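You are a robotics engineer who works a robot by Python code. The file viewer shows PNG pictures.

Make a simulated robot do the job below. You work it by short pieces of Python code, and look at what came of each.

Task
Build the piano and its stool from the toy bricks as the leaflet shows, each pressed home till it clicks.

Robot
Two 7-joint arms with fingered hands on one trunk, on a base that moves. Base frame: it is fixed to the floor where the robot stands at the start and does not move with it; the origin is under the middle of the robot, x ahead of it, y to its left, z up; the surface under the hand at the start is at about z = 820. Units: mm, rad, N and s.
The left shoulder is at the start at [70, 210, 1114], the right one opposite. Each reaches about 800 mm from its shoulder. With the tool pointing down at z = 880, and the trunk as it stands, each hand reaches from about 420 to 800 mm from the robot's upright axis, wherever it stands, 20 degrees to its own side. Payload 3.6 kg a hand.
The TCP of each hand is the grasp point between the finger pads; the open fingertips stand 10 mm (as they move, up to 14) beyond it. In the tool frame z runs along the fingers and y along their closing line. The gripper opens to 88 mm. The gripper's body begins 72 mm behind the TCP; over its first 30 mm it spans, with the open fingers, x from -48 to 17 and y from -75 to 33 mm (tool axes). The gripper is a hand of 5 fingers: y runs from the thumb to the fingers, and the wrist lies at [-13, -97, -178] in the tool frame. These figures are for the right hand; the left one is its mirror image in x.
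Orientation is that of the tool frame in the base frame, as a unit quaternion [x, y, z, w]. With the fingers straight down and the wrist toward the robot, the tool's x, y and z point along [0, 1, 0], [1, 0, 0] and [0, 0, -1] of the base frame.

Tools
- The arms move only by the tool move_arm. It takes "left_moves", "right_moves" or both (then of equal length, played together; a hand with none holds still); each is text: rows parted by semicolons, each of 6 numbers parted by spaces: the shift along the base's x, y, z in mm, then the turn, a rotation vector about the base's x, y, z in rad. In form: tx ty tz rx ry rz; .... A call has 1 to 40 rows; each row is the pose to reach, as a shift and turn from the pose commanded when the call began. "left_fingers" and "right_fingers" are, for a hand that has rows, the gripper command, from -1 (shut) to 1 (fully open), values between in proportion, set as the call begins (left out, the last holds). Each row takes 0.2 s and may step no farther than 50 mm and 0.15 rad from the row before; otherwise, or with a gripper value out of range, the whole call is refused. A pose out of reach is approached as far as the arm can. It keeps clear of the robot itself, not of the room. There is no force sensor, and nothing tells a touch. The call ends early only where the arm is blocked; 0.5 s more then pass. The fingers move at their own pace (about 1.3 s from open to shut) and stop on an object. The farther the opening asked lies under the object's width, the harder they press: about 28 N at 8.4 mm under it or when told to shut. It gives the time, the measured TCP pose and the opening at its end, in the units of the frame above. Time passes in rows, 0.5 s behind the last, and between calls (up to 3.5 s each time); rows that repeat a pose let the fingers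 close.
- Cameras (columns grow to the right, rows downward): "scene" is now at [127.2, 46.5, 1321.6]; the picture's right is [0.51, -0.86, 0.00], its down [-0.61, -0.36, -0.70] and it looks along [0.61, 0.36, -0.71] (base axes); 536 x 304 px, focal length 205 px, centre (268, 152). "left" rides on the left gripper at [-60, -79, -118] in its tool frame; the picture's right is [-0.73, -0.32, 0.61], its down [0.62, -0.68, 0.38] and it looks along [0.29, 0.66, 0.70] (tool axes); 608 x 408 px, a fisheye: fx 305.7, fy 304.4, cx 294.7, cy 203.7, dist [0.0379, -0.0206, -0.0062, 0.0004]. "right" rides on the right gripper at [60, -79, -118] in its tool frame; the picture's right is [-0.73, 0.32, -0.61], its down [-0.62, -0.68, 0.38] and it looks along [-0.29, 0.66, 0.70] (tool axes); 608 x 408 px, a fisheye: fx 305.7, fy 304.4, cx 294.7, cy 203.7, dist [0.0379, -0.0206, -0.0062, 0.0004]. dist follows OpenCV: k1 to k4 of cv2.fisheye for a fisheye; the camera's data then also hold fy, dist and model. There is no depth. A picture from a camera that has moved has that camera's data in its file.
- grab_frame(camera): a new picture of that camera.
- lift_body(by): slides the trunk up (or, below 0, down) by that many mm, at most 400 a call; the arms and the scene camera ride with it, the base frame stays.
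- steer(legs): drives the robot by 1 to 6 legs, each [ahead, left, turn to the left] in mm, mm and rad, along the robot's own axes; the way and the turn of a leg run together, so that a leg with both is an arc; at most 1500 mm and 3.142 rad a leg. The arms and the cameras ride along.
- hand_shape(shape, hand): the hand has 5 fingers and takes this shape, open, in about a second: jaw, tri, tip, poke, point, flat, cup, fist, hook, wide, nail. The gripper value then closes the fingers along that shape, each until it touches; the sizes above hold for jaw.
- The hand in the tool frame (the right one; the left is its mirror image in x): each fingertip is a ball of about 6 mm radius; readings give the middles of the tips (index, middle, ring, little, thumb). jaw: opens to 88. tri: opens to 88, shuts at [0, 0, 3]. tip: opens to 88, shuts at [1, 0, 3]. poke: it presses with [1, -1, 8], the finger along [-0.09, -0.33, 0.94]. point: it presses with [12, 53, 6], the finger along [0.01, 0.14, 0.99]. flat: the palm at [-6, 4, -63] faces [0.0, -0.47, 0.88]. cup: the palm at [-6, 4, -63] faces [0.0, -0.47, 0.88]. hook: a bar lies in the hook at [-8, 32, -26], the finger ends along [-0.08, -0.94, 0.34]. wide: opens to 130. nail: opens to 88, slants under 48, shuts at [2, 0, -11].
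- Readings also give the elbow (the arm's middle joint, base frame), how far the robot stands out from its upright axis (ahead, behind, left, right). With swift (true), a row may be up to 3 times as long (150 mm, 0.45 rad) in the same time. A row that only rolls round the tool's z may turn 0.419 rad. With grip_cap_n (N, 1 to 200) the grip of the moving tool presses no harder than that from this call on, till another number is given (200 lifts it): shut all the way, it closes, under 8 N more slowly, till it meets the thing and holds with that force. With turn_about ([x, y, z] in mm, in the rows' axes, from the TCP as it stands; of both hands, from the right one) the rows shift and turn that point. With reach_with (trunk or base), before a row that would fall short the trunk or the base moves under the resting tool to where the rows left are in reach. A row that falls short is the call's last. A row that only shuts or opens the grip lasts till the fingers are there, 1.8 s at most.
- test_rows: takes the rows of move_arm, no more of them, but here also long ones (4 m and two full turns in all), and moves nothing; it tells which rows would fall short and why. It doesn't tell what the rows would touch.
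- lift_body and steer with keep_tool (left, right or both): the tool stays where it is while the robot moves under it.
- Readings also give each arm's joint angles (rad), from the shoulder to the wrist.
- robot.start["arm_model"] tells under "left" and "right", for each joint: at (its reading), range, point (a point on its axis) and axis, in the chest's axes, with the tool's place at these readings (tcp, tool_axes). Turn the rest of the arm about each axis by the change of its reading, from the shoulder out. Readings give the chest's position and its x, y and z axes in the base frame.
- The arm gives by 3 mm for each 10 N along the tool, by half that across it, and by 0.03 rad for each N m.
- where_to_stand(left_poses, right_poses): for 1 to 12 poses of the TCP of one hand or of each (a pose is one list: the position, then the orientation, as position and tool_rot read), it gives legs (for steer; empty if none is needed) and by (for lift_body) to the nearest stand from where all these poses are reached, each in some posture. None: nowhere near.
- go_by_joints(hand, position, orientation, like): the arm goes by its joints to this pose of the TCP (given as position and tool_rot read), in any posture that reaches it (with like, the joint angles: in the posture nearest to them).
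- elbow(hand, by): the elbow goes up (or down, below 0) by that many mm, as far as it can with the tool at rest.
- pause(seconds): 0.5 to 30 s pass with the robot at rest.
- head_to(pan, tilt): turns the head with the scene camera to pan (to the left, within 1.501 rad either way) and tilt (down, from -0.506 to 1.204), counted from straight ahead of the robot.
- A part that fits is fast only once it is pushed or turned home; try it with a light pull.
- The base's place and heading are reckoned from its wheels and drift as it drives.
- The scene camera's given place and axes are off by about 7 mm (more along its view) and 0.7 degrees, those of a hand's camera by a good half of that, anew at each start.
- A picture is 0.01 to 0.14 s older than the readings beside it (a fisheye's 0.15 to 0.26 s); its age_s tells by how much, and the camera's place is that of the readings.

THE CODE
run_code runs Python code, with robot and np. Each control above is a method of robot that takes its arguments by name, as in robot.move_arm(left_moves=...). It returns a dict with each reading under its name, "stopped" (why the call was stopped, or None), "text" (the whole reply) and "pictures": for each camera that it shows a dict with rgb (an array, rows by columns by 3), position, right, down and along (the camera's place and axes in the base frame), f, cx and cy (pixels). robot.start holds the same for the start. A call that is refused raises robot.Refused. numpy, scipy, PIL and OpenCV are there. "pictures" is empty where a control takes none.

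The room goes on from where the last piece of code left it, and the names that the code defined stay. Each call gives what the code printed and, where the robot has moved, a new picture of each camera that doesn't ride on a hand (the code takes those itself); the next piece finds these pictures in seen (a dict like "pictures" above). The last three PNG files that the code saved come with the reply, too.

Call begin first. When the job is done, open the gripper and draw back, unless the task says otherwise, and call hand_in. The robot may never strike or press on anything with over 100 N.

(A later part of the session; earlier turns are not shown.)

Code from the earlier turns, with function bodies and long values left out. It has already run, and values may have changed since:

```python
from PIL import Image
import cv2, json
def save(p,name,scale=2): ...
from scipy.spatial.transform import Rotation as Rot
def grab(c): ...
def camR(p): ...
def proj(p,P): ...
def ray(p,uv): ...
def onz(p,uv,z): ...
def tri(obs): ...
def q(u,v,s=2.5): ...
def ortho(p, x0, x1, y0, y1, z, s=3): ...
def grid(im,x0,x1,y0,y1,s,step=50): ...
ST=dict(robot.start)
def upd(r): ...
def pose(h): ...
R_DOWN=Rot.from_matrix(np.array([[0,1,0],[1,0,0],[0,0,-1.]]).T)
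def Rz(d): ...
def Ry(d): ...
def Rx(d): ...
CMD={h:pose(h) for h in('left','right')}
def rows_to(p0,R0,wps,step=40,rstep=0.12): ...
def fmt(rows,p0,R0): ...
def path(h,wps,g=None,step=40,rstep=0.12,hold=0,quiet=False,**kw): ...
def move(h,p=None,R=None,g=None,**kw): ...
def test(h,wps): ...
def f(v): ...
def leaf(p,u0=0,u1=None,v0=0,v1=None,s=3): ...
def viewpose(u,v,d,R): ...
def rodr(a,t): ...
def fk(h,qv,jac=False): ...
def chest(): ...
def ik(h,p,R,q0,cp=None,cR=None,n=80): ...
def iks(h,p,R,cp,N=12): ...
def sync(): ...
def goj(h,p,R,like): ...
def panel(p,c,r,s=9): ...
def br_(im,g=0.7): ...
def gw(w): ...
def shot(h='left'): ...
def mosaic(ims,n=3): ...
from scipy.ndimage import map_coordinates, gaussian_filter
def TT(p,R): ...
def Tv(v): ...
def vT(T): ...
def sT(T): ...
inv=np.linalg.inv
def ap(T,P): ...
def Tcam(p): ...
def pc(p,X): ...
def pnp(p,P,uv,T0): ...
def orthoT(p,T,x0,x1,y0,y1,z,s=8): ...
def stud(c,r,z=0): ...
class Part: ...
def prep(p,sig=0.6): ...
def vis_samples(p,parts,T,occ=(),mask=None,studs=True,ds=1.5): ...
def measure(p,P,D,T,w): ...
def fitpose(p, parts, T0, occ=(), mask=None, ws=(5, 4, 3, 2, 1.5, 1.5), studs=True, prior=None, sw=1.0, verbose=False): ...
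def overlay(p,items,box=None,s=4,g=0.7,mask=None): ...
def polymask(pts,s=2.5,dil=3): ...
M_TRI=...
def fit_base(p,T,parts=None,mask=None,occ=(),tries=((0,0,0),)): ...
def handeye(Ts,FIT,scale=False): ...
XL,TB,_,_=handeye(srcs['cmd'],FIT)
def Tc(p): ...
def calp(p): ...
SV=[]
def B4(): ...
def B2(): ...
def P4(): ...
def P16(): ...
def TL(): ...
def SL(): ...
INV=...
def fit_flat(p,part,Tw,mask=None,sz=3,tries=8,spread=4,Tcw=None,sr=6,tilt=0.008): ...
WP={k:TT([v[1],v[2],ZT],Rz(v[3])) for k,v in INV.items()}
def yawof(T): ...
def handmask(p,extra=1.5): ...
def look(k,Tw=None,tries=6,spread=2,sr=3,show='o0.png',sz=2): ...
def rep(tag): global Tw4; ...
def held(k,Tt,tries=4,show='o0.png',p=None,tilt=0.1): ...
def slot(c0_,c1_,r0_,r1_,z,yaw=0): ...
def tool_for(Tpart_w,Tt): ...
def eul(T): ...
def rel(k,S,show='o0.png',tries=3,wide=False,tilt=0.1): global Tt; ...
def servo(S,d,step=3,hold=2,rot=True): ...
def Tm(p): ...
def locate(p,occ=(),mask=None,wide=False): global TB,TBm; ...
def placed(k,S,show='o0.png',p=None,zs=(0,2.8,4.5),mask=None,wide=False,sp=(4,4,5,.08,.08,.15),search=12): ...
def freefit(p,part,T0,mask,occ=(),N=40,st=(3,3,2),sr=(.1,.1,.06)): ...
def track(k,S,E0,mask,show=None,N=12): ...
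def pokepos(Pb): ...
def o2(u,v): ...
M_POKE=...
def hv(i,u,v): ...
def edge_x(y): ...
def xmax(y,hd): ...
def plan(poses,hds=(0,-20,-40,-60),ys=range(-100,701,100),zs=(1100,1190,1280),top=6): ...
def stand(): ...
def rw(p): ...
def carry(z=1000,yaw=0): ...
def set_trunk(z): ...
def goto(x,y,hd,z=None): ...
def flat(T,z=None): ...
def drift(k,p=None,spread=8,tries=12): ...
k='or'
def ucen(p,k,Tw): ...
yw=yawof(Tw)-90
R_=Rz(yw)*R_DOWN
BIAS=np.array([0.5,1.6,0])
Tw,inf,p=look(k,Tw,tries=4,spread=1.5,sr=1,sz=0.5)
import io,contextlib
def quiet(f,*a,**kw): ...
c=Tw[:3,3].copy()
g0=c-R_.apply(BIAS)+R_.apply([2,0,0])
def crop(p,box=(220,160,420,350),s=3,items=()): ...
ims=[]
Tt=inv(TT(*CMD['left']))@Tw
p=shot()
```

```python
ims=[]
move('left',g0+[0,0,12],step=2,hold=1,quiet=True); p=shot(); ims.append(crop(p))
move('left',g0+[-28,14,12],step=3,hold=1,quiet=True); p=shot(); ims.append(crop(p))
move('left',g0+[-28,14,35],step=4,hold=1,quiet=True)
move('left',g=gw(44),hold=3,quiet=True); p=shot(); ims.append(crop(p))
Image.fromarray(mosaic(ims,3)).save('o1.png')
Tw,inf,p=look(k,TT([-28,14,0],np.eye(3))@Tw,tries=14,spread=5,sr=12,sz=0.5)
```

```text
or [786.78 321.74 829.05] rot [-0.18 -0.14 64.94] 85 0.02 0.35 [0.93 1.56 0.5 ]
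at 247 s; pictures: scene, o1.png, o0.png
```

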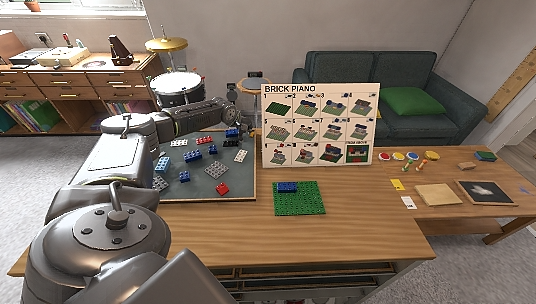

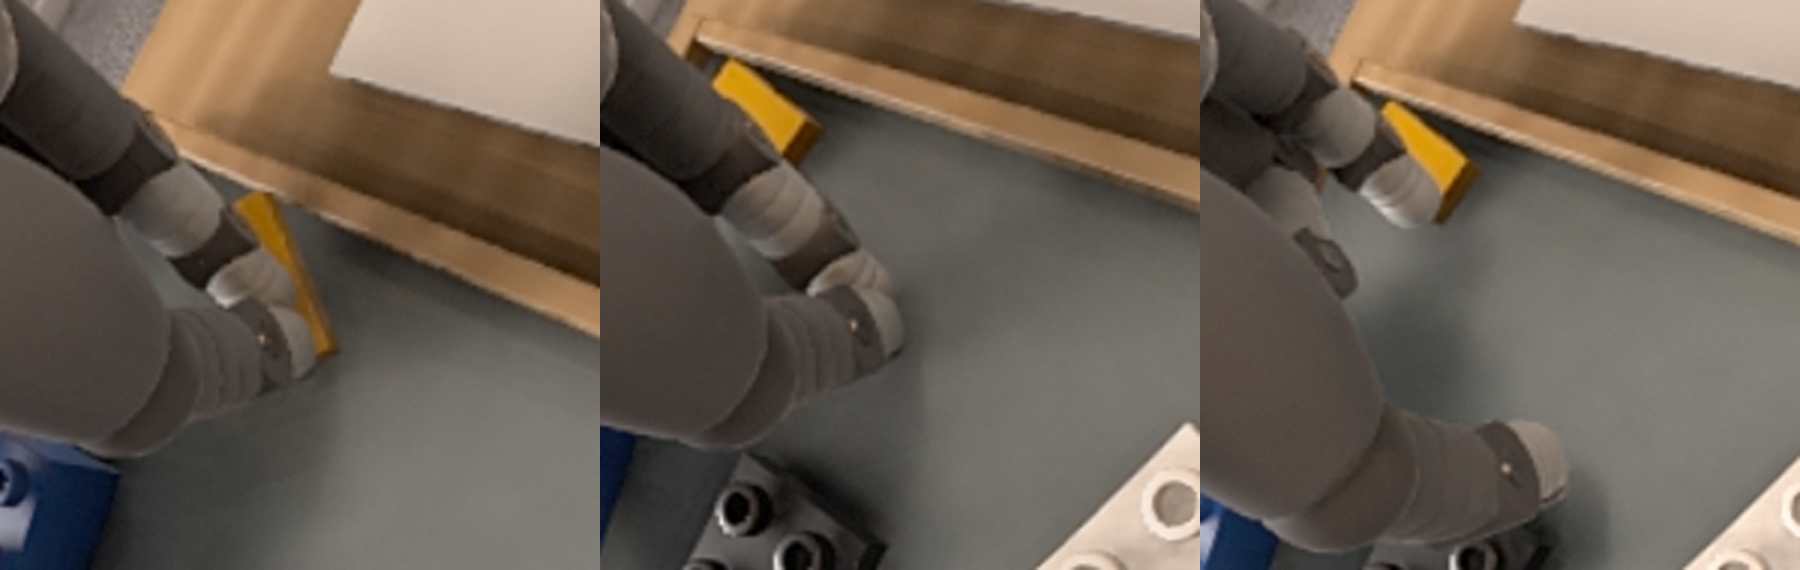

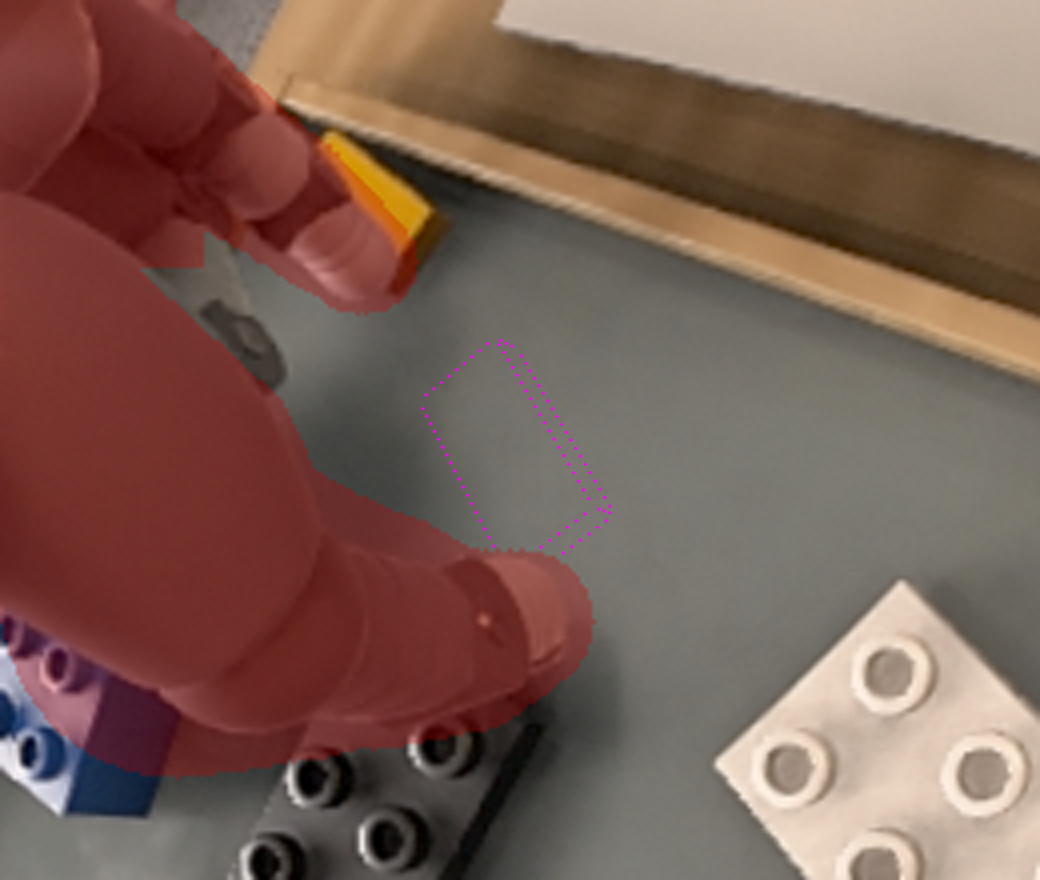

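```python
R_=Rz(-45)*R_DOWN
wps=[((815,345,872),R_,20)]; print(test('left',wps).split('\n')[0])
path('left',wps,hold=2); p=shot()
a=(760,890,260,390)
Image.fromarray(mosaic([grid(br_(ortho(calp(p),*a,z,6)),*a,6,10) for z in(828.5,835)],2)).save('o1.png')
```

```text
every row is in reach
left at [813.8 345.4 869.4] err [-1.2  0.4 -2.6] roterr(deg) [ 0.04 -0.11 -0.18] w 42.3
at 248 s; pictures: scene, o1.png
```

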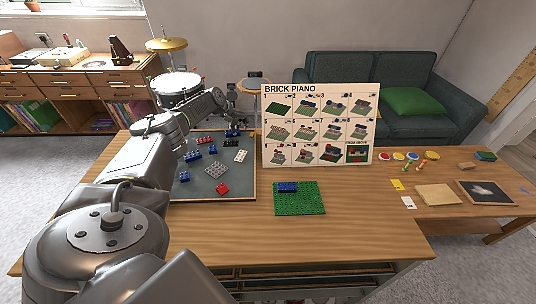

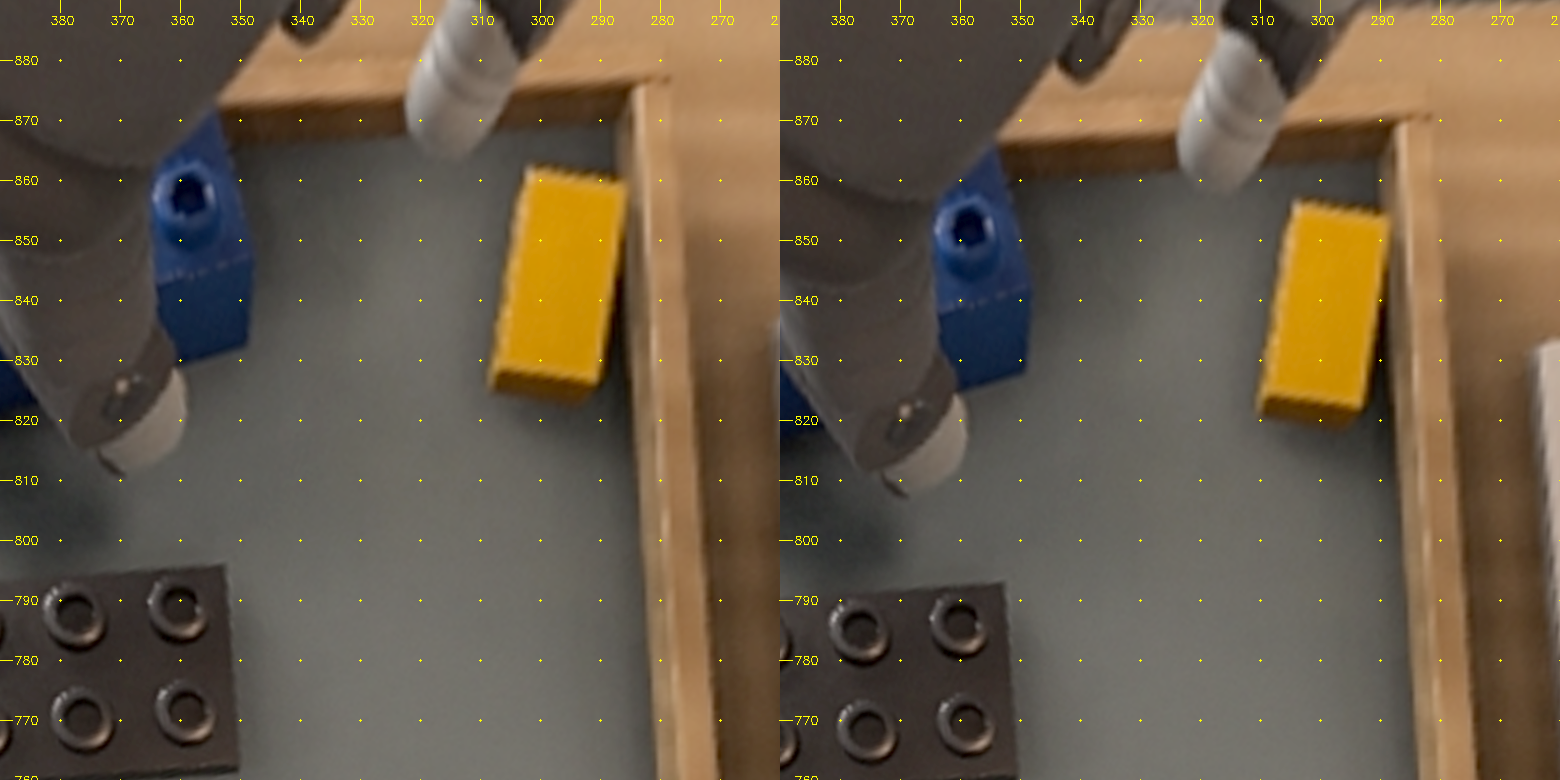

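```python
Tw,inf,p=look(k,TT([839.5,299,828.7],Rz(80)),tries=6,spread=1.5,sr=3,sz=0.5,show=None)
move('left',(800,345,885),quiet=True)
upd(robot.hand_shape(shape='poke',hand='left')); upd(robot.pause(seconds=1)); print(ST['left_fingertips'])
POKE=np.array([-1.5,1.5,2.8])
Rq=Ry(-15)*Rz(-40)*R_DOWN
ax=Tw[:3,1]*np.sign(Tw[0,1]); print(ax)
b=Tw[:3,3]+ax*22.5; b[2]=828.7+7.5; print(b)
def tp_(b,R): return np.array(b)-R.apply(POKE)
wps=[(tp_(b+[0,0,35],Rq),Rq,20),(tp_(b+[0,0,14],Rq),Rq,8)]
print(test('left',wps+[(tp_(b,Rq),Rq)]).split('\n')[0])
path('left',wps,hold=2); p=shot()
Tw2,inf,T=fit_flat(p,INV[k][0],Tw,M_POKE,tries=4,spread=1.5,sr=1,sz=0.5); print(sT(Tw2),inf['inl'],p['tips'][0])
Image.fromarray(crop(p,(220,160,420,350),5,[(pc(p,ap(T,inf['P'])),(255,0,255)),(pc(p,ap(inv(XL),[POKE])),(0,255,0))])).save('o1.png')
```

```text
or [839.08 298.33 828.73] rot [-0.12 -0.06 81.93] 96 0.74 0.28 [0.17 0.41 0.47]
[[-1.8, 0.1, 2.0], [7.9, -3.0, -38.6], [20.7, -6.3, -46.5], [31.5, -8.1, -51.7], [-4.9, -2.6, -33.8]]
[ 0.99 -0.14  0.  ]
[861.36 295.17 836.2 ]
every row is in reach
left at [861.  296.8 851.3] err [ 0.55 -0.48 -1.56] roterr(deg) [-0.01  0.04  0.13] w 0.1
[837.31 298.95 829.07] rot [-0.35 -0.13 81.43] 0.8958333333333334 [-1.8  0.1  2. ]
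at 254 s; pictures: scene, o1.png
```

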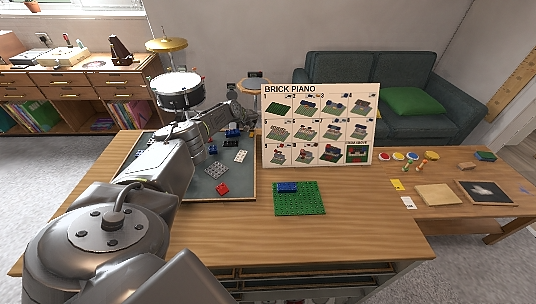

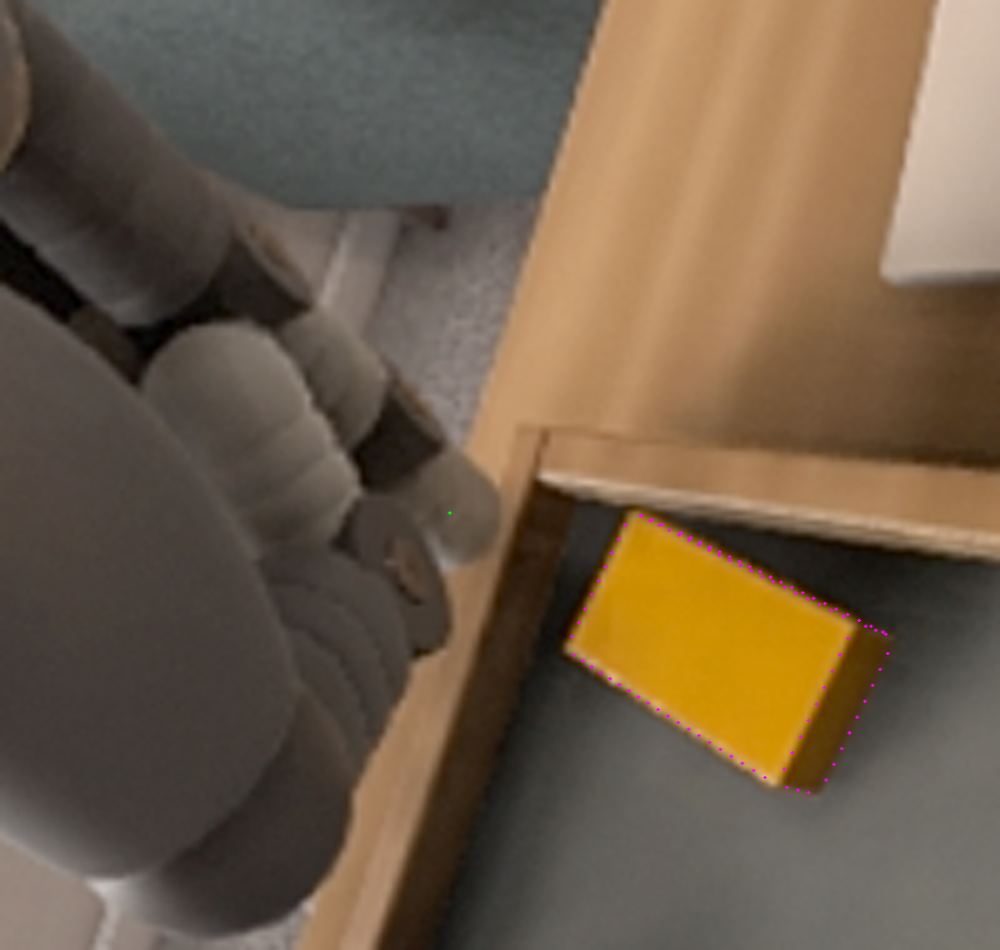

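```python
Tw=Tw2; ax=Tw[:3,1]*np.sign(Tw[0,1]); b=Tw[:3,3]+ax*22+[0,0.5,0]; b[2]=836.3
path('left',[(tp_(b+[0,0,8],Rq),Rq,4),(tp_(b,Rq),Rq,2)],hold=1); ims=[crop(shot())]
b=b+np.array([-0.97,0.24,0])*14
move('left',tp_(b,Rq),step=3,hold=1); p=shot(); ims.append(crop(p))
b=b+np.array([-0.97,0.24,0])*14
move('left',tp_(b,Rq),step=3,hold=1); p=shot(); ims.append(crop(p))
Image.fromarray(mosaic(ims,3)).save('o1.png')
Tw2,inf,T=fit_flat(p,INV[k][0],TT([-27,6,0],np.eye(3))@Tw,M_POKE,tries=14,spread=3,sr=12,sz=0.5); print(sT(Tw2),inf['inl'],b)
```

```text
left at [857.5 298.3 836.3] err [-0.66  0.02 -2.66] roterr(deg) [-0.01  0.04  0.13] w 0.1
left at [843.1 301.1 836.5] err [-1.48 -0.54 -2.46] roterr(deg) [-0.03  0.04  0.23] w 0.1
left at [829.5 303.9 838.5] err [-1.5  -1.1  -0.46] roterr(deg) [-0.13 -0.    0.22] w 0.1
[810.18 302.46 829.22] rot [-0.39 -0.12 84.58] 0.9047619047619048 [831.9  302.89 836.3 ]
at 259 s; pictures: scene, o1.png
```

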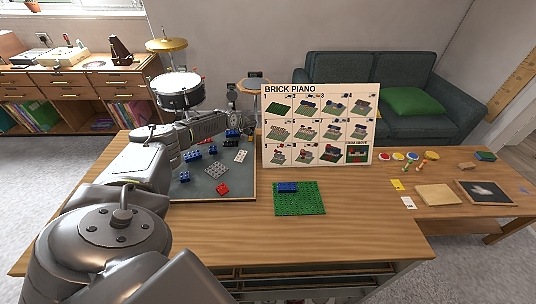

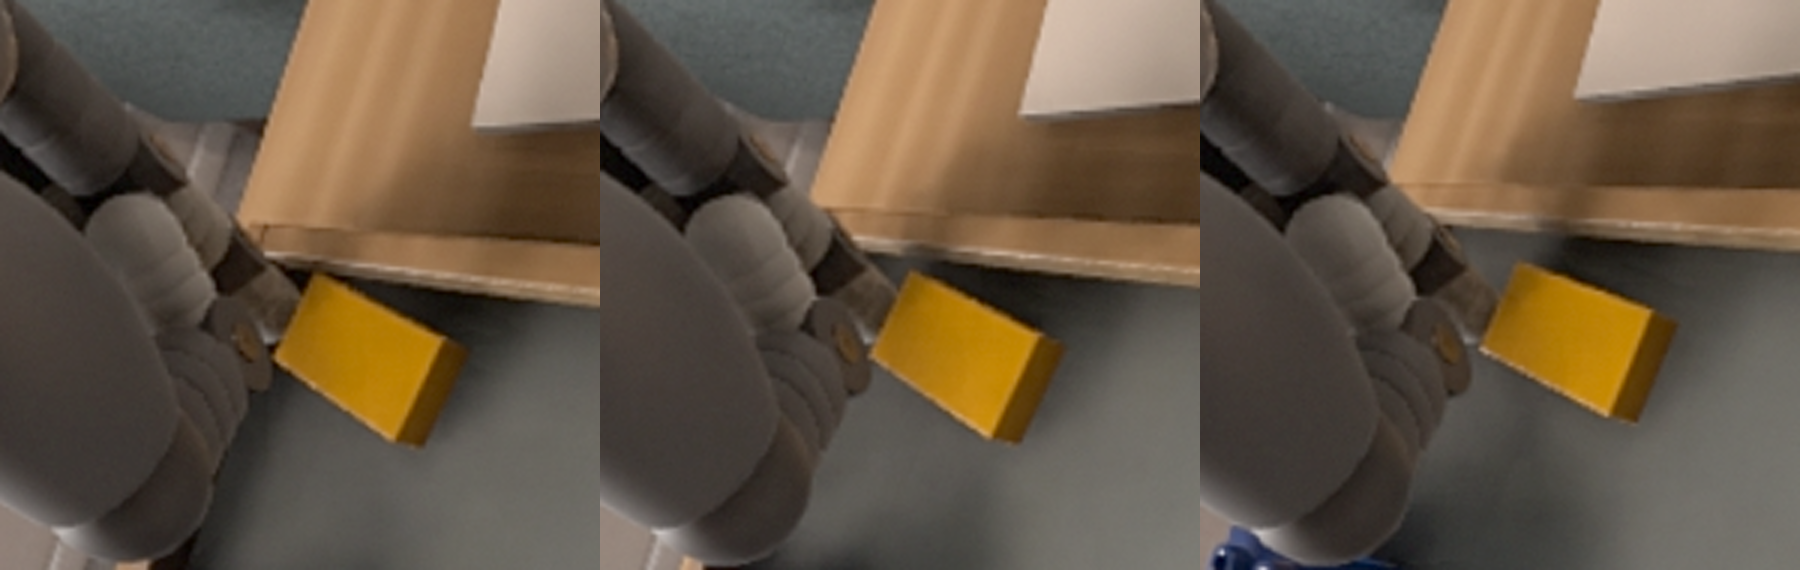

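```python
Tw=Tw2
for i in range(7):
    a=yawof(Tw)-90; des=-32
    dirn=a+np.clip(1.0*(a-des),-25,25)
    d=-np.array([np.cos(np.radians(dirn)),np.sin(np.radians(dirn)),0])
    b=b+d*6
    move('left',tp_(b,Rq),step=3,hold=1,quiet=True); p=shot()
    Tw2,inf,T=fit_flat(p,INV[k][0],TT(d*6,np.eye(3))@Tw,M_POKE,tries=6,spread=1.5,sr=5,sz=0.5); print(sT(Tw2),round(inf['inl'],2),b,ap(inv(Tw2),b))
    if inf['inl']<0.6: break
    Tw=flat(Tw2,829)
    if Tw[0,3]<783: break
Image.fromarray(crop(p,(220,160,470,380),4,[(pc(p,ap(T,inf['P'])),(255,0,255))])).save('o1.png')
```

```text
[805.   301.72 829.43] rot [-0.44 -0.12 85.33] 0.9 [826.25 300.88 836.3 ] [  0.91 -21.29   6.71]
[799.83 301.58 829.15] rot [-0.06  0.03 83.96] 0.83 [820.62 298.79 836.3 ] [ -0.58 -20.98   7.13]
[794.27 300.94 829.19] rot [-0.05 -0.05 82.29] 0.85 [814.94 296.85 836.3 ] [ -1.27 -21.05   7.1 ]
[788.8  301.68 828.94] rot [-0.07 -0.12 80.44] 0.61 [809.19 295.13 836.3 ] [ -3.05 -21.21   7.34]
[783.22 302.08 829.11] rot [-0.05 -0.07 77.37] 0.69 [803.35 293.8  836.3 ] [ -3.67 -21.46   7.17]
[778.19 303.54 829.08] rot [-0.06 -0.05 73.81] 0.82 [797.39 293.09 836.3 ] [ -4.67 -21.35   7.2 ]
at 264 s; pictures: scene, o1.png
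```

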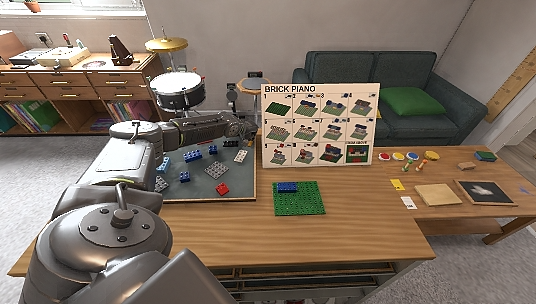

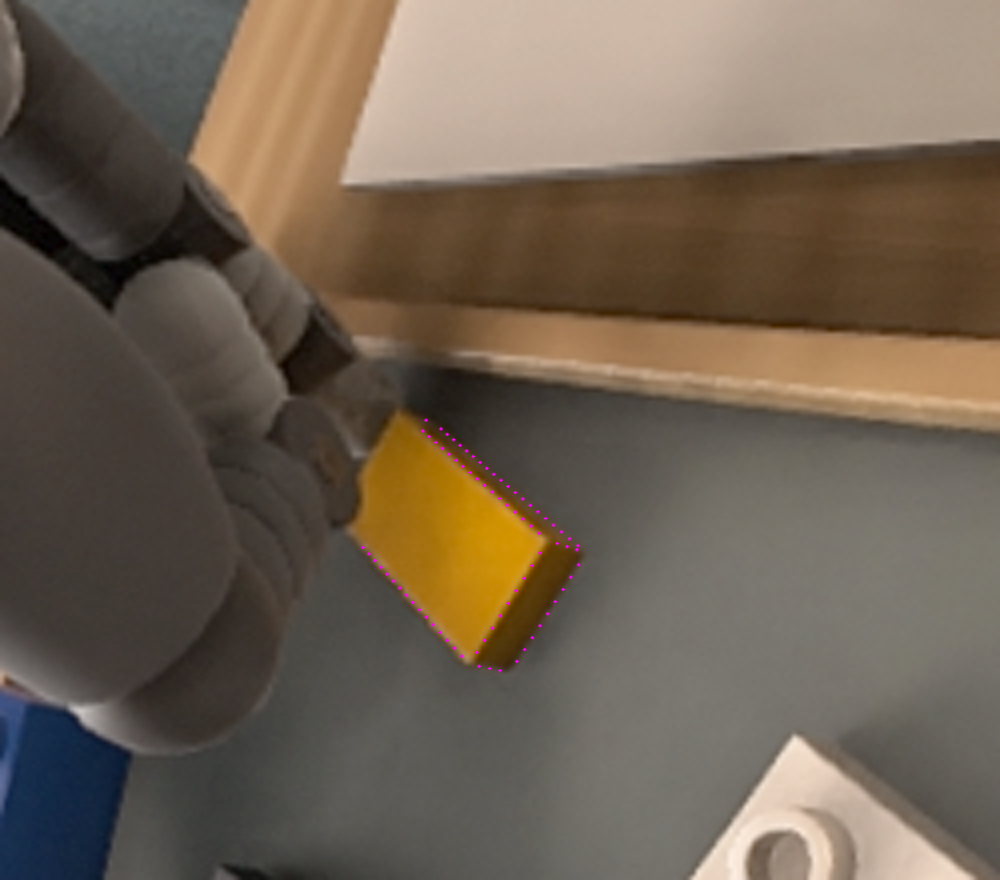

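```python
WP['or']=Tw
move('left',tp_(b+[3,0,0],Rq),step=3,quiet=True); move('left',tp_(b+[3,0,50],Rq),step=15,quiet=True)
hd=stand()[2]
path('left',[((700,380,950),Rz(-40)*R_DOWN),(rw([520,200,1020]),Rz(hd)*R_DOWN)],quiet=True)
Rh=Rz(hd)*Rot.from_matrix(np.array([[0,0,1],[0.866,-0.5,0],[0.5,0.866,0]]).T)
print(pose('right')[0],test('right',[(rw([480,-30,1000]),Rh)]))
```

```text
[ 129.6 -213.1 1060.7] every row is in reach
right fingertips at the last pose, as now bent (base frame): [[371.0, -113.0, 1005.0], [373.0, -114.0, 991.0], [370.0, -115.0, 977.0], [354.0, -118.0, 964.0], [335.0, -21.0, 1000.0]]
at 269 s; pictures: scene
```

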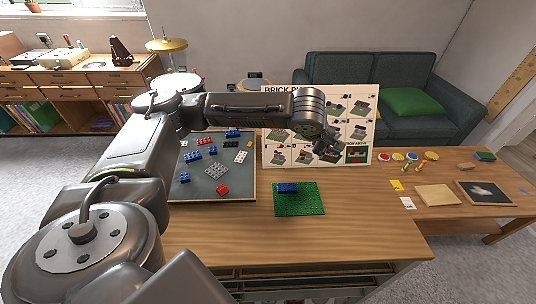

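```python
RPARK=(np.array([400,-280,-130.]),Rz(20)*R_DOWN)
move('right',rw([480,-30,1000]),Rh)
move('left',rw([530,95,1025]),Rz(hd)*R_DOWN)
ims=[];SIDE={}
def sideview(p):
    T=inv(Tc(p))@TT(*CMD['right'])
    s=8; Y,Z=np.meshgrid(-60+(np.arange(110*s)+.5)/s,-55+(np.arange(75*s)+.5)/s)
    uv=pc(p,ap(T,np.stack([0*Y,Y,Z],-1))).astype(np.float32)
    im=cv2.remap(br_(p['rgb']),uv[...,0],uv[...,1],cv2.INTER_CUBIC)
    for t in ST['right_fingertips']: cv2.circle(im,(int((t[1]+60)*s),int((t[2]+55)*s)),6*s,(255,0,255),1)
    for z in range(-50,20,10):
        for y in range(-50,50,10): cv2.circle(im,((y+60)*s,(z+55)*s),2 if (y or z) else 4,(255,255,0),-1)
    return im
for sh,w in(('nail',36),('nail',18),('tip',32),('tri',32)):
    if ST['right_shape']!=sh: upd(robot.hand_shape(shape=sh,hand='right'))
    move('right',g=gw(w),hold=8,quiet=True); p=shot(); SIDE[sh,w]=p; ims.append(sideview(p)); print(sh,w,ST['right_fingertips'])
Image.fromarray(mosaic(ims,2)).save('o1.png'); save(p,'o0.png',2)
```

```text
right at [ 351.2  -68.3 1000.9] err [-0.07  0.06  0.9 ] roterr(deg) [ 0.14  0.11 -0.11] w 87.7
left at [ 468.2   -2.  1023. ] err [-0.81  1.08 -2.  ] roterr(deg) [ 0.26 -0.01 -0.14] w 0.1
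nail 36 [[1.1, 23.6, -10.9], [-7.1, -3.2, -40.5], [-21.4, -6.4, -46.1], [-31.7, -7.1, -52.3], [1.2, -24.1, -11.0]]
nail 18 [[2.3, 14.2, -11.0], [-7.1, -3.2, -40.5], [-21.4, -6.4, -46.1], [-31.7, -7.1, -52.3], [2.2, -16.3, -11.4]]
tip 32 [[0.2, 21.5, 3.6], [-7.1, -3.0, -39.2], [-21.4, -6.4, -46.1], [-31.7, -7.1, -52.3], [0.1, -22.2, 1.5]]
tri 32 [[6.7, 21.7, 3.2], [-6.3, 21.7, 2.6], [-21.4, -6.4, -46.1], [-31.7, -7.1, -52.3], [0.1, -23.2, 2.7]]
at 289 s; pictures: scene, o1.png, o0.png
```

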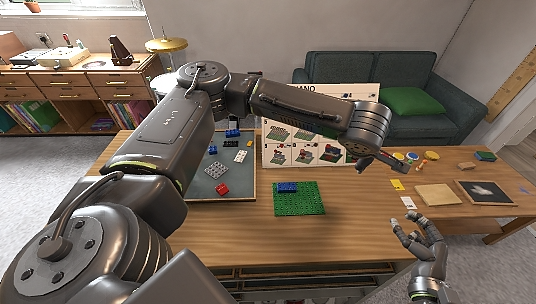

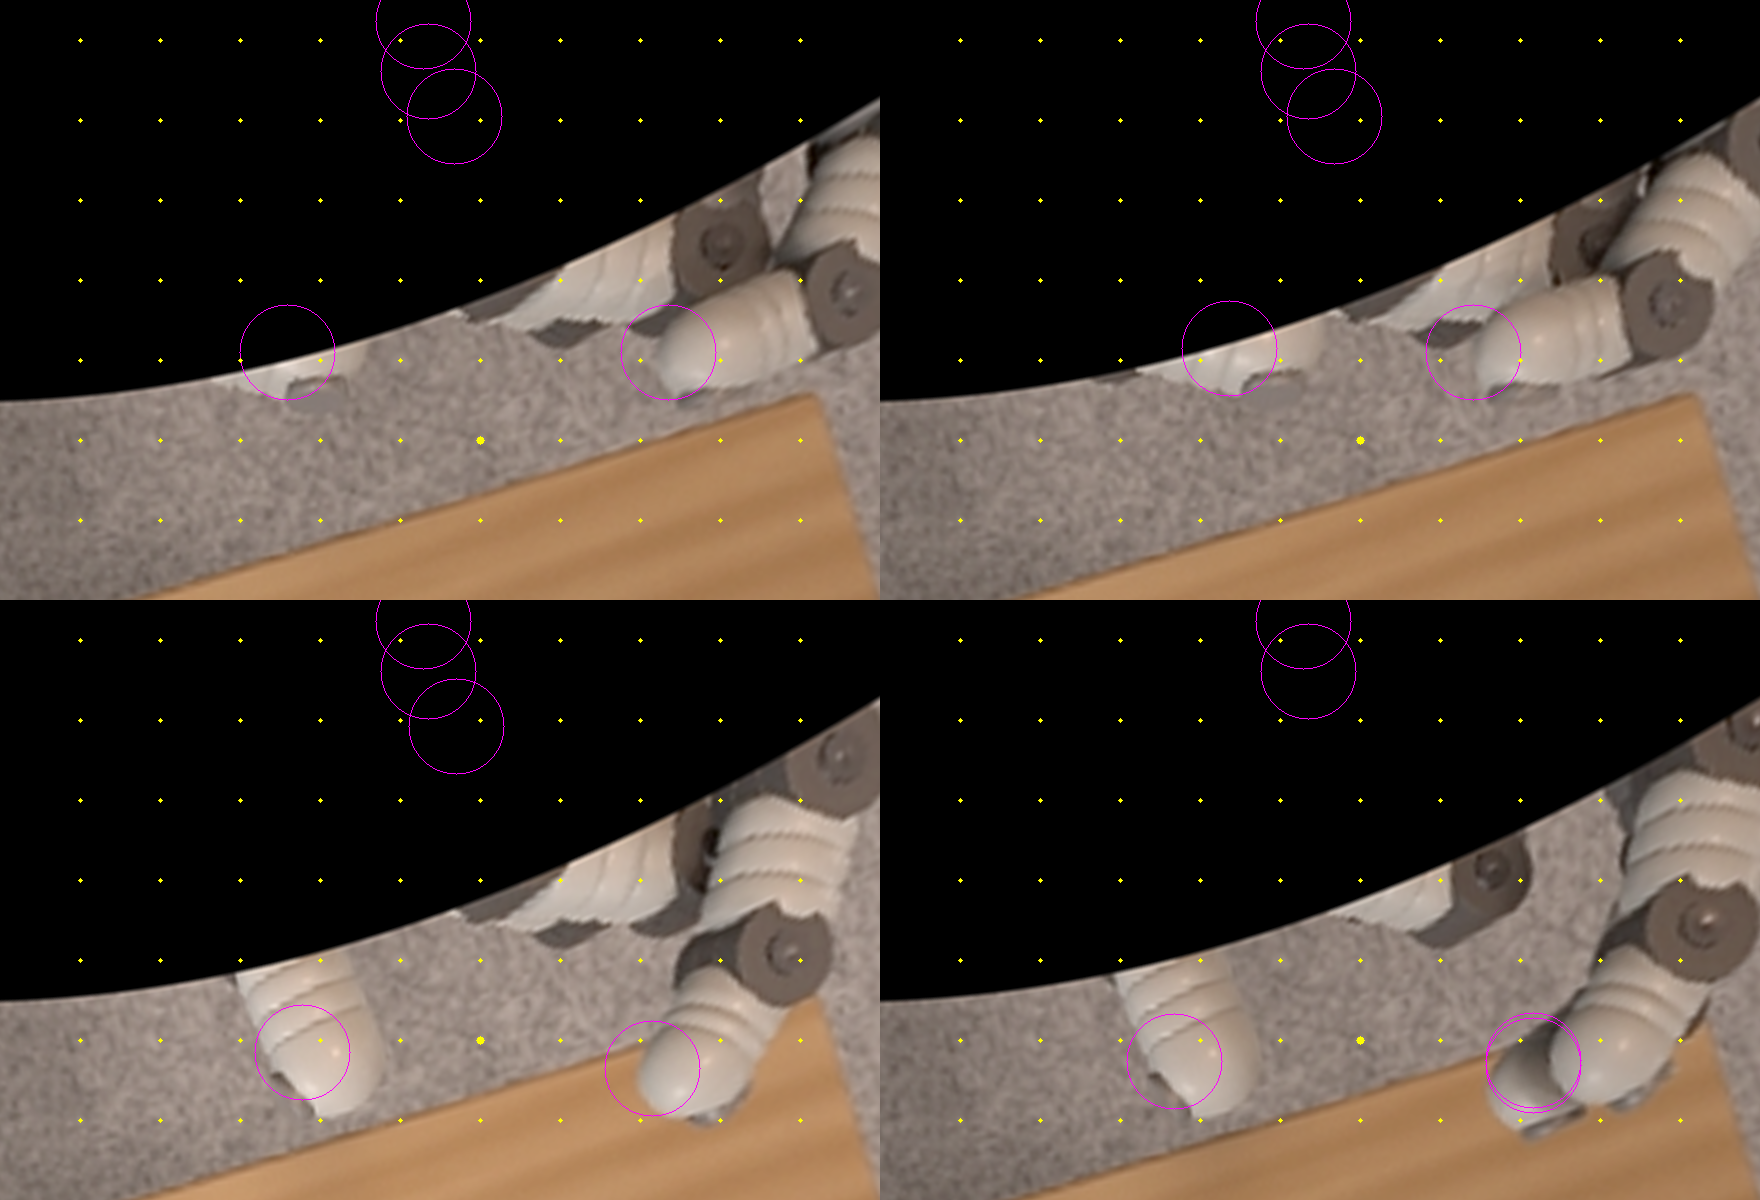

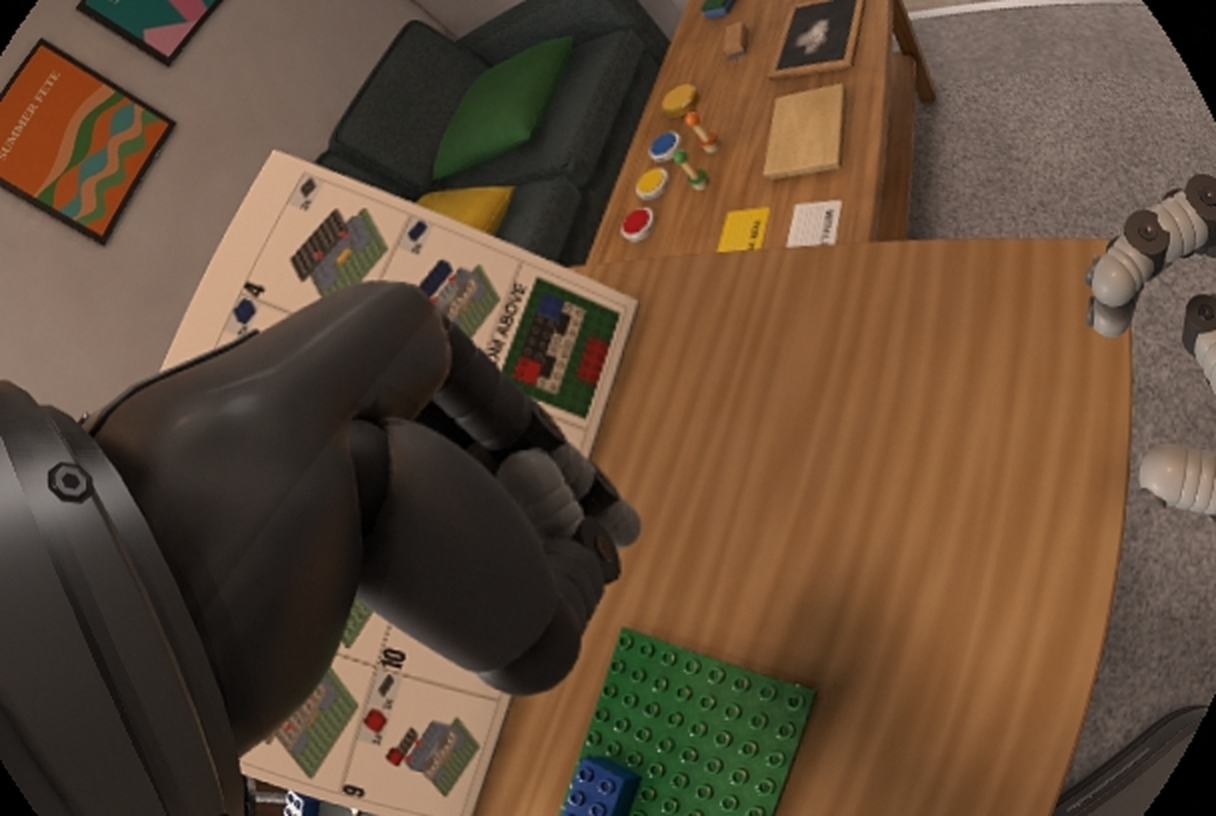

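```python
def park_right():
    x,y,h=stand(); move('right',rw([400,-280,ST['chest position'][2]-130]),Rz(h+20)*R_DOWN,quiet=True)
move('left',rw([520,200,1020]),quiet=True); park_right()
def wrap(a): return (a+180)%360-180
def push(k,face,goal,Rq,maxn=25,stepl=8,des=None,zb=7.3,stop=6):
    # face: outward normal (part frame) of the face that is pushed
    part=INV[k][0]; Tw=flat(WP[k],ZF); f=np.array(face,float); half=abs(f[0])*part.nx*8+abs(f[1])*part.ny*8; wid=abs(f[1])*part.nx*8+abs(f[0])*part.ny*8
    lat=np.array([-f[1],f[0],0])
    def ballp(Tw,e,adv): b=ap(Tw,f*(half+5.5-adv)+lat*e); b[2]=ZF+zb; return b
    def refit(Tw,n=5):
        p=shot(); T2,inf,T=fit_flat(p,part,Tw,M_POKE,tries=n,spread=1.5,sr=3,sz=0.6); return flat(T2,ZF),inf,p,T
    b=ballp(Tw,0,-4); path('left',[(tp_(b+[0,0,45],Rq),Rq,30),(tp_(b+[0,0,22],Rq),Rq,10)],hold=1,quiet=True)
    Tw,inf,p,T=refit(Tw,8); print('start',sT(Tw),round(inf['inl'],2))
    if inf['inl']<0.55: return p
    b=ballp(Tw,0,-3); path('left',[(tp_(b+[0,0,15],Rq),Rq,8),(tp_(b,Rq),Rq,4)],hold=1,quiet=True)
    for i in range(maxn):
        hdg=-Tw[:3,:3]@f; a=np.degrees(np.arctan2(hdg[1],hdg[0])); g=np.array(goal)-Tw[:2,3]; dist=g@hdg[:2]
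        if dist<stop/2: break
        err=wrap((np.degrees(np.arctan2(g[1],g[0])) if (dist>20 or des is None) else des)-a)
        e=np.clip(err*0.25,-0.55*wid,0.55*wid)   # offset along lat; lat points to the right of the heading
        adv=min(stepl,dist)
        path('left',[(tp_(ballp(Tw,e,0),Rq),Rq,4),(tp_(ballp(Tw,e,adv),Rq),Rq,4)],hold=1,quiet=True)
        T2,inf,p,T=refit(TT(hdg*adv,np.eye(3))@Tw)
        if inf['inl']<0.5: print('lost',inf['inl']); break
        Tw=T2
    print('end',sT(Tw),round(inf['inl'],2)); WP[k]=Tw
    b=ballp(Tw,e,-3); path('left',[(tp_(b,Rq),Rq,4),(tp_(b+[0,0,35],Rq),Rq,10)],quiet=True)
    return p
ZF=828.7
Rq=Rz(-45)*R_DOWN
move('left',(640,350,930),Rq,quiet=True)
print(sT(WP['w1']),WP['w1'][:3,1])
p=push('w1',(0,-1,0),(610,325),Rq)
save(shot(),'o0.png',2)
```

```text
[698.62 334.63 827.5 ] rot [ 0.   0.  74.6] [-0.96  0.27  0.  ]
start [700.83 332.44 828.7 ] rot [ 0.    0.   74.46] 0.52
at 299 s; pictures: scene, o0.png
```

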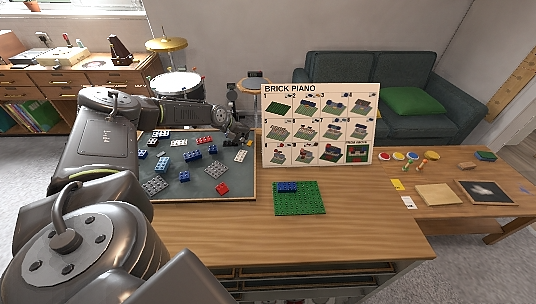

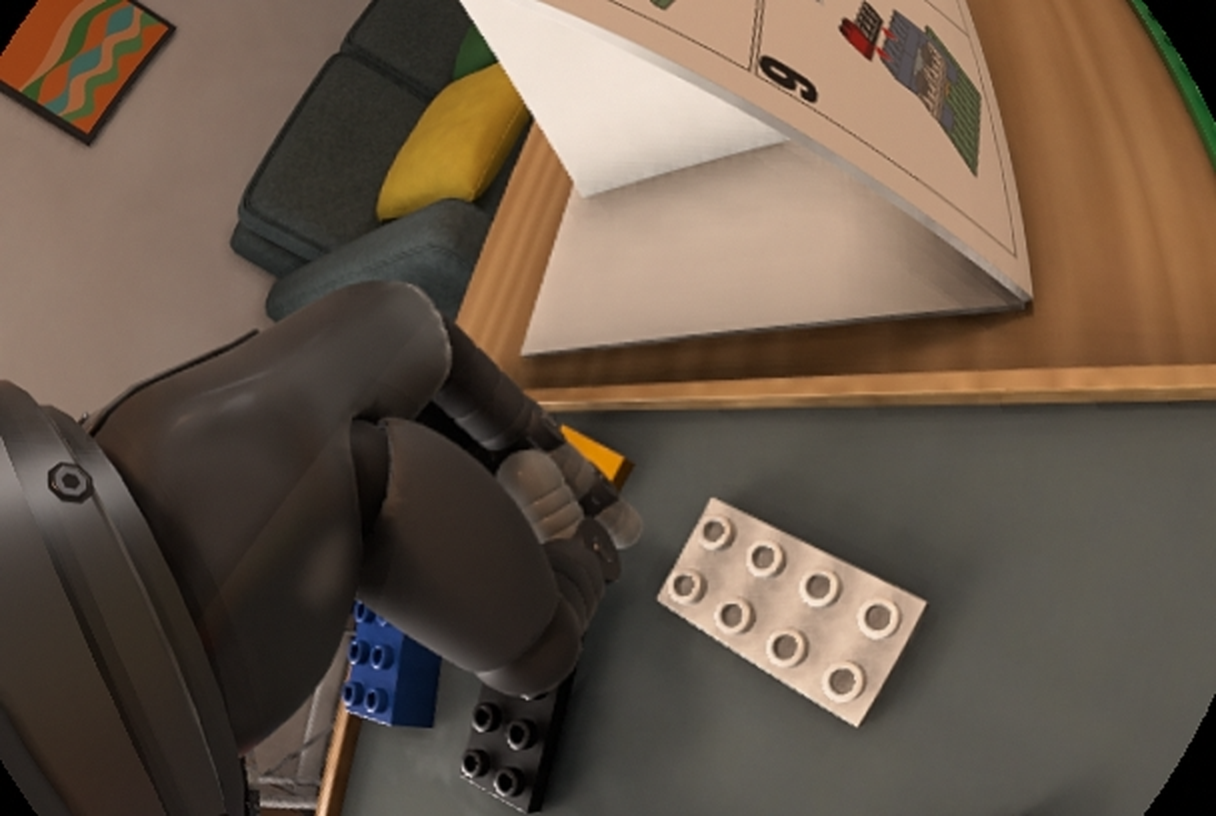

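```python
p=shot()
for sz in(0.6,1.5,4):
    T2,inf,T=fit_flat(p,INV['w1'][0],flat(WP['w1'],ZF),M_POKE,tries=8,spread=2,sr=2,sz=sz); print(sT(T2),round(inf['inl'],2),[round(float(np.mean(np.abs(inf['r'][inf['K']==j])<0.6)),2) for j in range(3)])
Image.fromarray(crop(p,(300,220,480,380),6,[(pc(p,ap(T,inf['P'])),(255,0,255))])).save('o1.png')
```

```text
[700.67 332.5  830.34] rot [-0.61 -0.12 74.45] 0.66 [0.67, 0.78, 0.67]
[700.09 332.65 831.62] rot [-0.12 -0.14 74.4 ] 0.78 [0.88, 0.86, 0.71]
[700.01 332.66 831.81] rot [-0.05 -0.13 74.4 ] 0.78 [0.88, 0.85, 0.72]
at 299 s; pictures: o1.png
```

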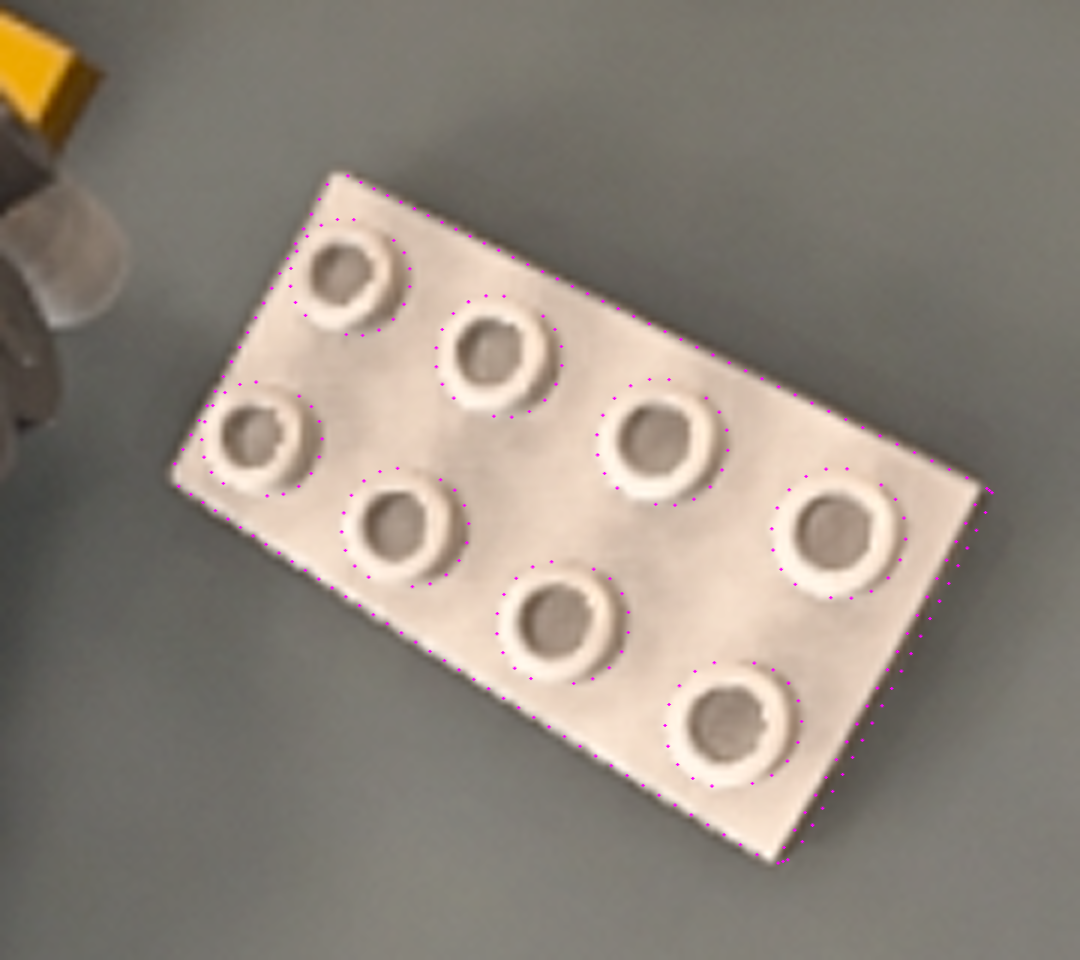

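```python
GAM=[1.0]
def prep(p,sig=0.5):
    if p.get('Fg')!=GAM[0]:
        im=np.asarray(p['rgb']).astype(np.float32)/255
        p['F']=[gaussian_filter(im[...,k]**GAM[0],sig) for k in range(3)]; p['Fg']=GAM[0]
    return p['F']
def measure(p,P,D,T,w):
    F=prep(p); Pc=ap(T,P); uv=pc(p,Pc); t=pc(p,ap(T,P+0.1*D))-uv; t/=np.linalg.norm(t,axis=1)[:,None]+1e-12
    n=np.stack([-t[:,1],t[:,0]],1); s=np.arange(-w-1,w+1.01,0.25)
    prof=0
    for k in(-0.8,0,0.8):
        xy=uv[:,None]+s[None,:,None]*n[:,None]+k*t[:,None]
        prof=prof+np.stack([map_coordinates(f,[xy[...,1],xy[...,0]],order=1) for f in F],-1)/3
    g=gaussian_filter(np.linalg.norm(prof[:,4:]-prof[:,:-4],axis=2),(0,1.0)); ss=s[2:-2]
    ps=np.sqrt(255*np.maximum(prof,0)**(1/GAM[0])+8)*16
    gs=gaussian_filter(np.linalg.norm(ps[:,4:]-ps[:,:-4],axis=2),(0,1.0))
    pk=np.zeros_like(g,bool); pk[:,1:-1]=(g[:,1:-1]>=g[:,2:])&(g[:,1:-1]>g[:,:-2])
    sc=np.where(pk,np.sqrt(gs)*np.exp(-ss**2/(2*(w*0.8)**2)),0); i=sc.argmax(1).clip(1,len(ss)-2); a=np.arange(len(P))
    g0,g1,g2=g[a,i-1],g[a,i],g[a,i+1]; off=ss[i]+0.25*np.clip(0.5*(g0-g2)/(g0-2*g1+g2-1e-12),-.5,.5)
    wt=np.clip((gs[a,i]-2.5)/10,0,1)*(sc.max(1)>0)
    return uv+off[:,None]*n,n,wt,off
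old={'w1':TT([698.2,328.2,828],Rz(74.5)),'bp':TT([773.7,379.3,827],Rz(4.3)),'b4c':TT([836.9,379.8,827],Rz(15.4)),'or':TT([811,298.9,827],Rz(62.6))}
old2={'g1':TT([625.85,407,828],Rz(-36)),'b4b':TT([689.2,511,827],Rz(29.9)),'b2a':TT([583.5,508.5,827],Rz(19.6)),'lb':TT([636.9,606.8,827],Rz(91.9)),'rp':TT([792,492.5,827],Rz(22))}
for gm in(0.6,1.0,1.6,2.2,3.0):
    GAM[0]=gm; o=[]
    for pp,dd in((SV[1],old),(SV[2],old2)):
        for kk,Tw_ in dd.items():
            T2,inf,T=fit_flat(pp,INV[kk][0],Tw_,M_TRI,tries=2,spread=.5,sr=.5,sz=6); o.append('%s %.1f (%.2f)'%(kk,T2[2,3],inf['inl']))
    print(gm,' '.join(o))
```

```text
0.6 w1 829.4 (0.80) bp 826.3 (0.85) b4c 826.9 (0.74) or 827.2 (0.72) g1 828.8 (0.86) b4b 827.0 (0.85) b2a 827.0 (0.86) lb 827.8 (0.92) rp 822.2 (0.69)
1.0 w1 829.0 (0.80) bp 826.6 (0.88) b4c 827.4 (0.79) or 826.9 (0.79) g1 828.7 (0.86) b4b 827.2 (0.86) b2a 827.3 (0.84) lb 827.4 (0.92) rp 823.5 (0.75)
1.6 w1 828.5 (0.80) bp 827.1 (0.87) b4c 827.8 (0.82) or 825.5 (0.78) g1 828.5 (0.84) b4b 827.7 (0.85) b2a 827.7 (0.82) lb 826.8 (0.92) rp 827.3 (0.77)
2.2 w1 827.9 (0.78) bp 827.5 (0.88) b4c 828.2 (0.85) or 824.2 (0.76) g1 828.3 (0.83) b4b 828.0 (0.86) b2a 827.5 (0.83) lb 826.2 (0.91) rp 828.6 (0.82)
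3.0 w1 827.3 (0.77) bp 827.9 (0.88) b4c 828.7 (0.83) or 822.6 (0.74) g1 828.2 (0.81) b4b 828.3 (0.83) b2a 827.2 (0.79) lb 825.2 (0.90) rp 828.7 (0.82)
at 299 s; pictures: none, as the robot has not moved
```

```python
GAM[0]=2.0
p=shot(); T2,inf,T=fit_flat(p,INV['w1'][0],flat(WP['w1'],ZF),M_POKE,tries=8,spread=2,sr=2,sz=4); print(sT(T2),inf['inl'])
def push(k,face,goal,Rq,maxn=25,stepl=8,des=None,zb=7.3,stop=6):
    part=INV[k][0]; Tw=flat(WP[k]); f=np.array(face,float); half=abs(f[0])*part.nx*8+abs(f[1])*part.ny*8; wid=abs(f[1])*part.nx*8+abs(f[0])*part.ny*8
    lat=np.array([-f[1],f[0],0])
    def ballp(Tw,e,adv): return ap(Tw,f*(half+5.5-adv)+lat*e+[0,0,zb])
    def refit(Tw,n=4):
        p=shot(); T2,inf,T=fit_flat(p,part,Tw,M_POKE,tries=n,spread=1.5,sr=3,sz=2 if part.st else 0.3); return flat(T2),inf,p,T
    b=ballp(Tw,0,-4); path('left',[(tp_(b+[0,0,45],Rq),Rq,30),(tp_(b+[0,0,22],Rq),Rq,10)],hold=1,quiet=True)
    Tw,inf,p,T=refit(Tw,8); print('start',sT(Tw),round(inf['inl'],2))
    if inf['inl']<0.55: return p
    b=ballp(Tw,0,-3); path('left',[(tp_(b+[0,0,15],Rq),Rq,8),(tp_(b,Rq),Rq,4)],hold=1,quiet=True); e=0
    for i in range(maxn):
        hdg=-Tw[:3,:3]@f; a=np.degrees(np.arctan2(hdg[1],hdg[0])); g=np.array(goal)-Tw[:2,3]; dist=g@hdg[:2]
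        if dist<stop/2: break
        err=wrap((np.degrees(np.arctan2(g[1],g[0])) if (dist>20 or des is None) else des)-a)
        e=np.clip(err*0.25,-0.55*wid,0.55*wid)
        adv=min(stepl,dist)
        path('left',[(tp_(ballp(Tw,e,0),Rq),Rq,4),(tp_(ballp(Tw,e,adv),Rq),Rq,4)],hold=1,quiet=True)
        T2,inf,p,T=refit(TT(hdg*adv,np.eye(3))@Tw)
        if inf['inl']<0.5: print('lost',inf['inl']); break
        Tw=T2
    print('end',sT(Tw),round(inf['inl'],2)); WP[k]=Tw
    b=ballp(Tw,e,-3); path('left',[(tp_(b,Rq),Rq,4),(tp_(b+[0,0,35],Rq),Rq,10)],quiet=True)
    return p
WP['w1']=flat(T2)
p=push('w1',(0,-1,0),(612,328),Rq)
save(shot(),'o0.png',2)
```

```text
[700.39 332.66 830.78] rot [-0.22 -0.12 74.37] 0.7784709366523239
start [702.01 331.74 828.2 ] rot [ 0.   0.  74.4] 0.75
end [613.22 338.17 830.53] rot [ 0.    0.   82.27] 0.79
at 315 s; pictures: scene, o0.png
```

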